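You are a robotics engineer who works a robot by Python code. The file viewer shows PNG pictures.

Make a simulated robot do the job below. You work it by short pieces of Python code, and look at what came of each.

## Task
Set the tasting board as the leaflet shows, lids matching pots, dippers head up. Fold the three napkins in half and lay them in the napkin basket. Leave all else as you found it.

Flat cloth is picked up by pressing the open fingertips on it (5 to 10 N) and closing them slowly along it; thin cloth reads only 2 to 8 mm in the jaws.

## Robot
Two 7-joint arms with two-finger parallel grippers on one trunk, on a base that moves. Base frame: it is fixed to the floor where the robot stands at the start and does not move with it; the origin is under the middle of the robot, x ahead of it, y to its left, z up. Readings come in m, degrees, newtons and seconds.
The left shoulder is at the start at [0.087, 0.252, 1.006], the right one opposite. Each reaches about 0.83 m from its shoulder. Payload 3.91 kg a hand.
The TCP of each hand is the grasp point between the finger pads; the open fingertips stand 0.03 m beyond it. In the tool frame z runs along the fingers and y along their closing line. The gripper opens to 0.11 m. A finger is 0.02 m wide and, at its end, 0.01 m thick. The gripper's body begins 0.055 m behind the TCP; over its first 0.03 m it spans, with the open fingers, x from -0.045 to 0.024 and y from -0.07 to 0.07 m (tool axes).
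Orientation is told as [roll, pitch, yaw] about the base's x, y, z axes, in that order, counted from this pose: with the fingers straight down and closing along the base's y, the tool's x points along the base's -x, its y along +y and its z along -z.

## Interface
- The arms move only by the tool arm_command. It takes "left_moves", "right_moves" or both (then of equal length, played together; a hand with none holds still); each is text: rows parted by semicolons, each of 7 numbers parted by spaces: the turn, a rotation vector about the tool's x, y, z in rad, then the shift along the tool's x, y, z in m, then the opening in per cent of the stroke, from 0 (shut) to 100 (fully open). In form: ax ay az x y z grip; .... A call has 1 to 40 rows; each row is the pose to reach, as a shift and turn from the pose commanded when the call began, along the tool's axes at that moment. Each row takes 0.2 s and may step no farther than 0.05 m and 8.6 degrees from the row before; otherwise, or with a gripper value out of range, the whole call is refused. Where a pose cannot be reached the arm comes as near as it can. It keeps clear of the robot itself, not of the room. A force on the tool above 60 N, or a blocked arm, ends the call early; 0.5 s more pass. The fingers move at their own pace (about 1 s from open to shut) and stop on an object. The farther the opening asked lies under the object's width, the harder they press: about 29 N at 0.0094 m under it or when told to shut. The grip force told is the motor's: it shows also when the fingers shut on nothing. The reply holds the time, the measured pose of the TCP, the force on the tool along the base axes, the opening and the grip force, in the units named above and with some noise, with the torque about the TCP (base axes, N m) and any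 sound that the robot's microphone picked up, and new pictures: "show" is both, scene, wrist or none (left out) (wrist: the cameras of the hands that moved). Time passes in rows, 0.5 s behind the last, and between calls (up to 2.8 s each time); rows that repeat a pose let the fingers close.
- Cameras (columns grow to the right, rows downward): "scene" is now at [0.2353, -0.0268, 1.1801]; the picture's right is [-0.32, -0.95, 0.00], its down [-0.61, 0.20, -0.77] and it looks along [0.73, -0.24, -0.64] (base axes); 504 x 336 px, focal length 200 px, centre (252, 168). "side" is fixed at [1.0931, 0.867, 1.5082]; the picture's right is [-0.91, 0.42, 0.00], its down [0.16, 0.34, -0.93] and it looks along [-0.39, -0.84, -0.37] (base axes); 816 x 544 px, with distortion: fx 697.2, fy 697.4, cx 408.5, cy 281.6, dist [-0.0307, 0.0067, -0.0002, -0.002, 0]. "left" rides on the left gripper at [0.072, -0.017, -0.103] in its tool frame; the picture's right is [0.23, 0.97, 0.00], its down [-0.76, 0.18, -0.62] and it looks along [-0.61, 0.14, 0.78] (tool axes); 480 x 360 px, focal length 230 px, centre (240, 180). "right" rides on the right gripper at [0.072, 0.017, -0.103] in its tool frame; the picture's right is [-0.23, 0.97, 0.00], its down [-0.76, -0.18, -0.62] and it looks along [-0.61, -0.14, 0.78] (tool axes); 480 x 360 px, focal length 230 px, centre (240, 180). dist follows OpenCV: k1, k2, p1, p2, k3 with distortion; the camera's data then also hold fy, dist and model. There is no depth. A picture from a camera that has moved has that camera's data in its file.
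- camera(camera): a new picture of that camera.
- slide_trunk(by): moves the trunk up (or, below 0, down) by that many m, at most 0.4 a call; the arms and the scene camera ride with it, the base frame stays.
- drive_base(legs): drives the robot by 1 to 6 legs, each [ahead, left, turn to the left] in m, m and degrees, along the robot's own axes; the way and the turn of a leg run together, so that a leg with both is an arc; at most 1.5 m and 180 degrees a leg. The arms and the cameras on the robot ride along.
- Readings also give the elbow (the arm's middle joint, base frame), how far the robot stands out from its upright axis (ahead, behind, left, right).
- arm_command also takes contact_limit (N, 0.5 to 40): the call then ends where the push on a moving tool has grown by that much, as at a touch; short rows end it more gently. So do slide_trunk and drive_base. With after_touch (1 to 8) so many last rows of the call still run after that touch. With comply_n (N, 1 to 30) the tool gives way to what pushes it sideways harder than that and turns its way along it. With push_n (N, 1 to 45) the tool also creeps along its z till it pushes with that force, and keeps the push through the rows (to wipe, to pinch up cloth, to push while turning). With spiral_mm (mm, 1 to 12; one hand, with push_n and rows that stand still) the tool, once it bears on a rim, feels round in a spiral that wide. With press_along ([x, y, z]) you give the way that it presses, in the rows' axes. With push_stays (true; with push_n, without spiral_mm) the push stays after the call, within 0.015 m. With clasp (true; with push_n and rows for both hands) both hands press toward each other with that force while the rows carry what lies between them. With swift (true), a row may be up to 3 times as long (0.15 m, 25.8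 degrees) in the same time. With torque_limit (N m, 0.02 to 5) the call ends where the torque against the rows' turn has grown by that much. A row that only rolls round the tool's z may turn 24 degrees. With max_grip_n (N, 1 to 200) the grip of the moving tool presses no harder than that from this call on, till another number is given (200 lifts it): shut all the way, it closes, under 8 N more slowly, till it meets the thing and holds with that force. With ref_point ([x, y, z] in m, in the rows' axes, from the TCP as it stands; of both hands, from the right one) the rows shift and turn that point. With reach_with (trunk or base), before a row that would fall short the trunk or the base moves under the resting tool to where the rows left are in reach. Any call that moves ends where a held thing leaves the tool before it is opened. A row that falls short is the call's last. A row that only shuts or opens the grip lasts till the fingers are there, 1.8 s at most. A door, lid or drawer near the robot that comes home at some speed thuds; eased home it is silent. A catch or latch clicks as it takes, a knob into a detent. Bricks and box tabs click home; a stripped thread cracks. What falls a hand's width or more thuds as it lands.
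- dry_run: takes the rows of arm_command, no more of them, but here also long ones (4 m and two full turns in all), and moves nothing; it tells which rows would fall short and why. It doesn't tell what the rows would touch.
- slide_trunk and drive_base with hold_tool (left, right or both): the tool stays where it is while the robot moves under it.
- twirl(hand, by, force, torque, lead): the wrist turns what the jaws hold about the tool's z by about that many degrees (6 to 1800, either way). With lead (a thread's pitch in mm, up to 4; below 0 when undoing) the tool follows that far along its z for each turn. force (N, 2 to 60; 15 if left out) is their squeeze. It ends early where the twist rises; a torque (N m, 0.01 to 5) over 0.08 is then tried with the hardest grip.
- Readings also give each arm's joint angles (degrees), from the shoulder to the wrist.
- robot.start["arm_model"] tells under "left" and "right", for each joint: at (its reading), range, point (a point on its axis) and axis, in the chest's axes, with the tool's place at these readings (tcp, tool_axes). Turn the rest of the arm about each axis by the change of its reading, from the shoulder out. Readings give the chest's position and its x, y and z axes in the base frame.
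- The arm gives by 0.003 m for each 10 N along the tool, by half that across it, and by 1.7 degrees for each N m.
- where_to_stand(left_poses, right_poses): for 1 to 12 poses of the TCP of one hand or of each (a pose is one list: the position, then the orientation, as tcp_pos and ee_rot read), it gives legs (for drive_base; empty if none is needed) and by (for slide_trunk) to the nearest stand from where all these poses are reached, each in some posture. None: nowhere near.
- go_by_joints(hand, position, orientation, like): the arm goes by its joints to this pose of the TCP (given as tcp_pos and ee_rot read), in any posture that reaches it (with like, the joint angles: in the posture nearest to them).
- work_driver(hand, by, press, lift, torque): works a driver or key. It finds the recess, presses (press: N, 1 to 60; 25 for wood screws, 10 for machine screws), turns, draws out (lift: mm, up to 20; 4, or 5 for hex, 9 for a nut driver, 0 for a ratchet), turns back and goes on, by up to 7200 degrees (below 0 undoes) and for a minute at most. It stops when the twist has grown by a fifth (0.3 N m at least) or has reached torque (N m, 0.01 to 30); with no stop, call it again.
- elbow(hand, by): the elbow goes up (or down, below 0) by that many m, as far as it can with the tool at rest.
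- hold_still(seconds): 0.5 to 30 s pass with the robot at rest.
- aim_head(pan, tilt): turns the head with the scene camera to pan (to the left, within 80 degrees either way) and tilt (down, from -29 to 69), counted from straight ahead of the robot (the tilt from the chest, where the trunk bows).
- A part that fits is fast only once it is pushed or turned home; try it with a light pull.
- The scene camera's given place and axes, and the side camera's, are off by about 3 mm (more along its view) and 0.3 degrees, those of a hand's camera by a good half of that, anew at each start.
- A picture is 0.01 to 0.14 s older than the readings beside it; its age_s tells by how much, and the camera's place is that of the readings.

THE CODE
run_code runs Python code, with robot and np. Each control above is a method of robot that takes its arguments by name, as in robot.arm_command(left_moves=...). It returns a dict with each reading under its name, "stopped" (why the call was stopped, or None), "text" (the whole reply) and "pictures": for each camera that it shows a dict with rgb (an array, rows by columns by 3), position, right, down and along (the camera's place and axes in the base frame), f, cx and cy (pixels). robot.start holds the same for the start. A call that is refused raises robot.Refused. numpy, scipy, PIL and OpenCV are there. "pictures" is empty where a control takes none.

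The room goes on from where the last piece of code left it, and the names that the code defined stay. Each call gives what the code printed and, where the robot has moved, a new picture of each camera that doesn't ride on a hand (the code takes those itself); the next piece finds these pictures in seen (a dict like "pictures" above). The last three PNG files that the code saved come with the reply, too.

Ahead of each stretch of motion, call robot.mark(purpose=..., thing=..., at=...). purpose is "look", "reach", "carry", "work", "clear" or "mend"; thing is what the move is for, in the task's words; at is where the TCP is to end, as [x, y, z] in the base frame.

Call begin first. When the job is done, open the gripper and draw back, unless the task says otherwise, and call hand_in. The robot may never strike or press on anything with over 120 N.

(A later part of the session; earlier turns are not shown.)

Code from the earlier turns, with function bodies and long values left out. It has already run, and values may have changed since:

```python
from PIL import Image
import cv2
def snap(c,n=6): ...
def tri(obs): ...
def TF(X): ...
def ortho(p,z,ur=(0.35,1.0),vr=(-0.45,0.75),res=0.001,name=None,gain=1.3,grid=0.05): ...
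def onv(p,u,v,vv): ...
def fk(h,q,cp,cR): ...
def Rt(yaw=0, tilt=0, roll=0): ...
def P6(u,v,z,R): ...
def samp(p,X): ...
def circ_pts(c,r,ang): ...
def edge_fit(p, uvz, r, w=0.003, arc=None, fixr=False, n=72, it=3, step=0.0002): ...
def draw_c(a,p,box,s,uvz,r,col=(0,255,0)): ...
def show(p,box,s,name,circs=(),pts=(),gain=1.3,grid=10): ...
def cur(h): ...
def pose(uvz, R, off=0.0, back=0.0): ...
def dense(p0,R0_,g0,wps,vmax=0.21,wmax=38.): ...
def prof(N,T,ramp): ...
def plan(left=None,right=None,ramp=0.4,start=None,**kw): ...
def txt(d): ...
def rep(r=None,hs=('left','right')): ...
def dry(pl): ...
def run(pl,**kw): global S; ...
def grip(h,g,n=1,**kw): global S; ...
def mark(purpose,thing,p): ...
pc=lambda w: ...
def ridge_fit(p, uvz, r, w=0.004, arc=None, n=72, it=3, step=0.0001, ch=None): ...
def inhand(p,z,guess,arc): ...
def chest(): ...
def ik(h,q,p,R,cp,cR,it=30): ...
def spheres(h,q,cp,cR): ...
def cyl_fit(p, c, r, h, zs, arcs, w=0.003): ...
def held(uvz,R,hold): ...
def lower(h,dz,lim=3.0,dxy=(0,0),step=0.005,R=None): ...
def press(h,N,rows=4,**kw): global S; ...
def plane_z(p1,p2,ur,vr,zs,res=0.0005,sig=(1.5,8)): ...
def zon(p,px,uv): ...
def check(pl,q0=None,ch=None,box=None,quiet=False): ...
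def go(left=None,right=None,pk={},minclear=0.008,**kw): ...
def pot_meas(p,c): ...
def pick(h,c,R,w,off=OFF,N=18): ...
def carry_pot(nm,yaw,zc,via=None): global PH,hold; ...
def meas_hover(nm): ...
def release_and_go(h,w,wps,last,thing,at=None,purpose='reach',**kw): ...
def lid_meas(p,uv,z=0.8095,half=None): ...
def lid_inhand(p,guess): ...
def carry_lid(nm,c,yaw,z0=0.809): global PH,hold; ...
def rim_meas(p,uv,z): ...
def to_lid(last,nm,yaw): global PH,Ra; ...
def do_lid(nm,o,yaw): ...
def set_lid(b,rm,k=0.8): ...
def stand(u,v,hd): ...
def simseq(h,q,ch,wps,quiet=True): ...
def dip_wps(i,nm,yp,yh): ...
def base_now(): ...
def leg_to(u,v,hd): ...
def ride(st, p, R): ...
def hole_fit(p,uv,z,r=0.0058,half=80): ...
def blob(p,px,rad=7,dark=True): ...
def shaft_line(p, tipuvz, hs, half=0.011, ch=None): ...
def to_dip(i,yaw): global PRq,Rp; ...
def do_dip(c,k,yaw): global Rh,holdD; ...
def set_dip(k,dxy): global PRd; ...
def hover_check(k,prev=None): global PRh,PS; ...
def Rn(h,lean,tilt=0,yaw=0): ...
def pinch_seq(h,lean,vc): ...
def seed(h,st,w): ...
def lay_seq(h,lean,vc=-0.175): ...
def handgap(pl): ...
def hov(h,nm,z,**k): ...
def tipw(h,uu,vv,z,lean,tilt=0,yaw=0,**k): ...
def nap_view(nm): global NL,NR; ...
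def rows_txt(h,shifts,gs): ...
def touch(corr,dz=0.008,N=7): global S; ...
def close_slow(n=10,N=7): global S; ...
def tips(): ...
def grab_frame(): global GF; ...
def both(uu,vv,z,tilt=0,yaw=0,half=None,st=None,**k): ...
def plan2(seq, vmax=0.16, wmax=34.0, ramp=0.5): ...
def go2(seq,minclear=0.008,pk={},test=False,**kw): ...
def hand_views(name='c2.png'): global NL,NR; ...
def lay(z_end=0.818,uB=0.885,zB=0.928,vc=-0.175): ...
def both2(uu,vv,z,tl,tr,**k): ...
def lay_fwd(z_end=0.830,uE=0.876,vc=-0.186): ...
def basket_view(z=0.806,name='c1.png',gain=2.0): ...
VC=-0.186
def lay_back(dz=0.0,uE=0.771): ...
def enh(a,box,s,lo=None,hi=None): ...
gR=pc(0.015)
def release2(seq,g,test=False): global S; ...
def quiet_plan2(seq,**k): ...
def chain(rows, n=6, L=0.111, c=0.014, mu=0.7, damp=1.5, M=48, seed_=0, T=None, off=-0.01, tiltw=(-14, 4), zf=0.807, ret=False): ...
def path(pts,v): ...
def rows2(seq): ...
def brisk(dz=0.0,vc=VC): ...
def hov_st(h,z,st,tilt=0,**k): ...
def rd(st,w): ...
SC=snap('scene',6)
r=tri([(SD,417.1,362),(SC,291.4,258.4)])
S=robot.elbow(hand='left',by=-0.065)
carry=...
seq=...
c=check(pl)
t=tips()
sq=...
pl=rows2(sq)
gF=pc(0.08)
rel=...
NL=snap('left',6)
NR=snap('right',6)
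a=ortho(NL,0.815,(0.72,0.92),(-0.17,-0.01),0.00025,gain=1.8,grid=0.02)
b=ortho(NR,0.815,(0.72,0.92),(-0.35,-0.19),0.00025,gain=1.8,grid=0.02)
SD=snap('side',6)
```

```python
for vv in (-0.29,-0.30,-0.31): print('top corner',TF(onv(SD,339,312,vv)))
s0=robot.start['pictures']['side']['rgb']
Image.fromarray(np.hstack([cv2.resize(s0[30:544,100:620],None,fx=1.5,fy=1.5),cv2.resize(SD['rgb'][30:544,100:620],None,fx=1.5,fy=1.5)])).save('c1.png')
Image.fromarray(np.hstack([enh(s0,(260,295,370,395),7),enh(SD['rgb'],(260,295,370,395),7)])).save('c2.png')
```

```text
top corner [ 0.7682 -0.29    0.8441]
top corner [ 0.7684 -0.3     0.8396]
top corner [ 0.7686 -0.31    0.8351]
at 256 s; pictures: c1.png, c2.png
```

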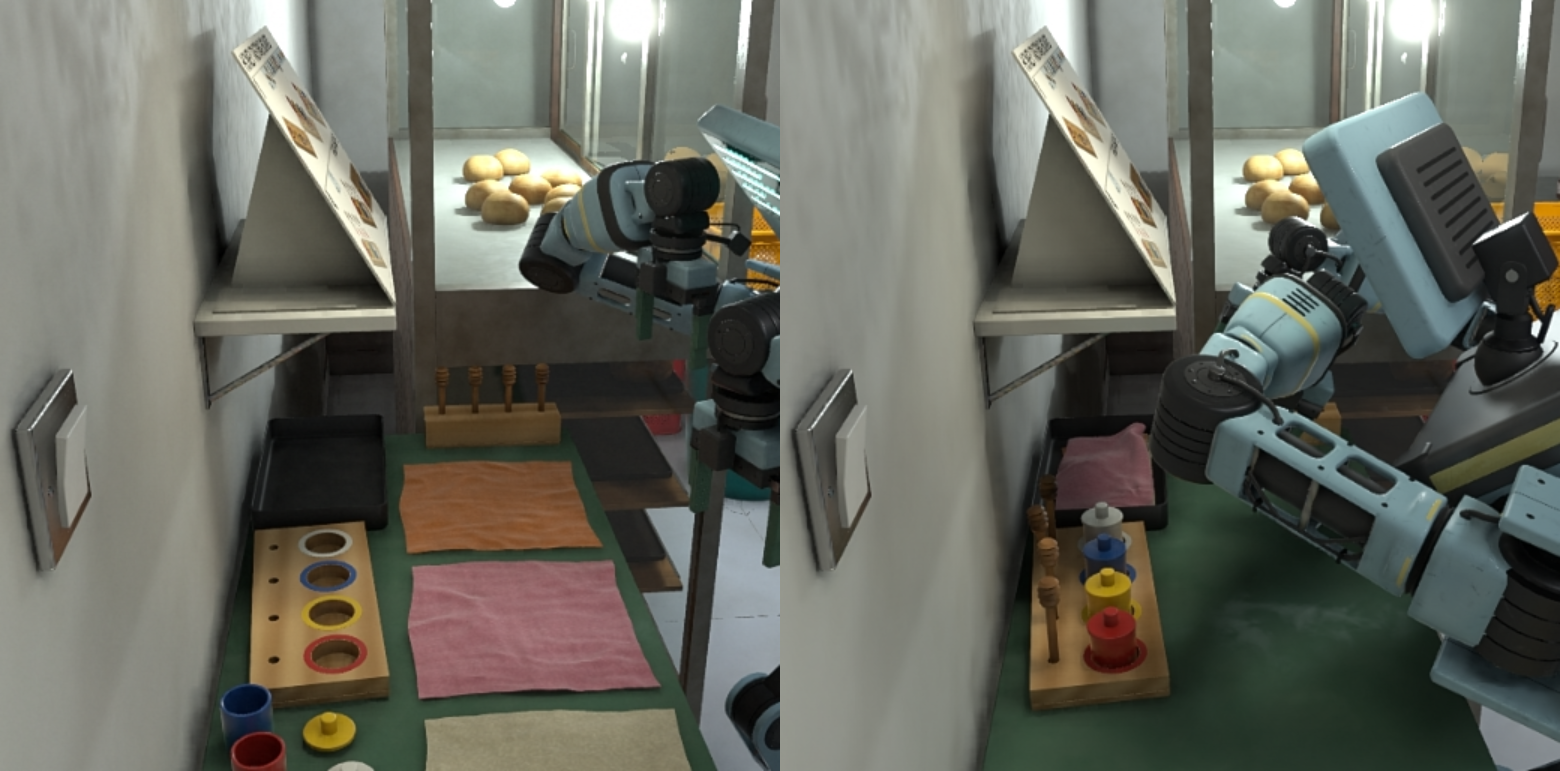

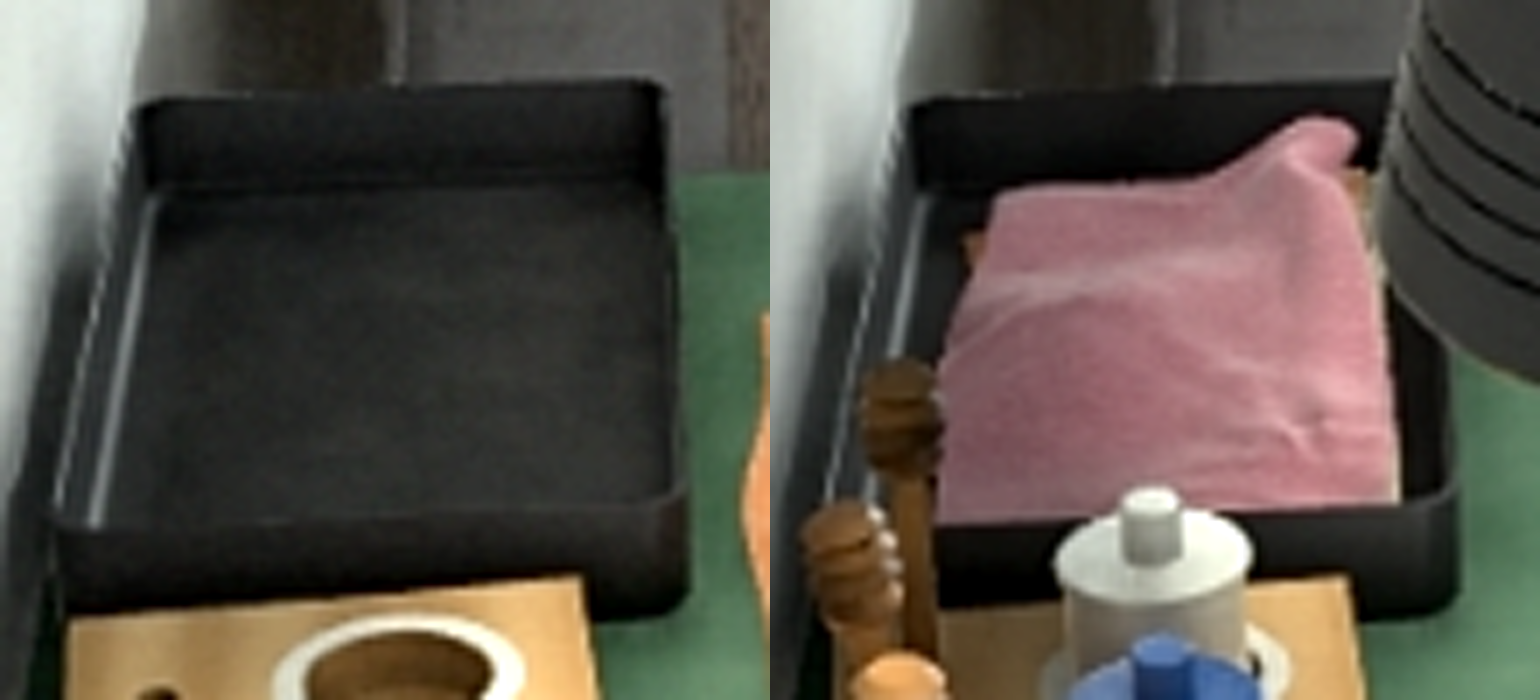

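Request:
hand_in()

```text
Handed in.
```

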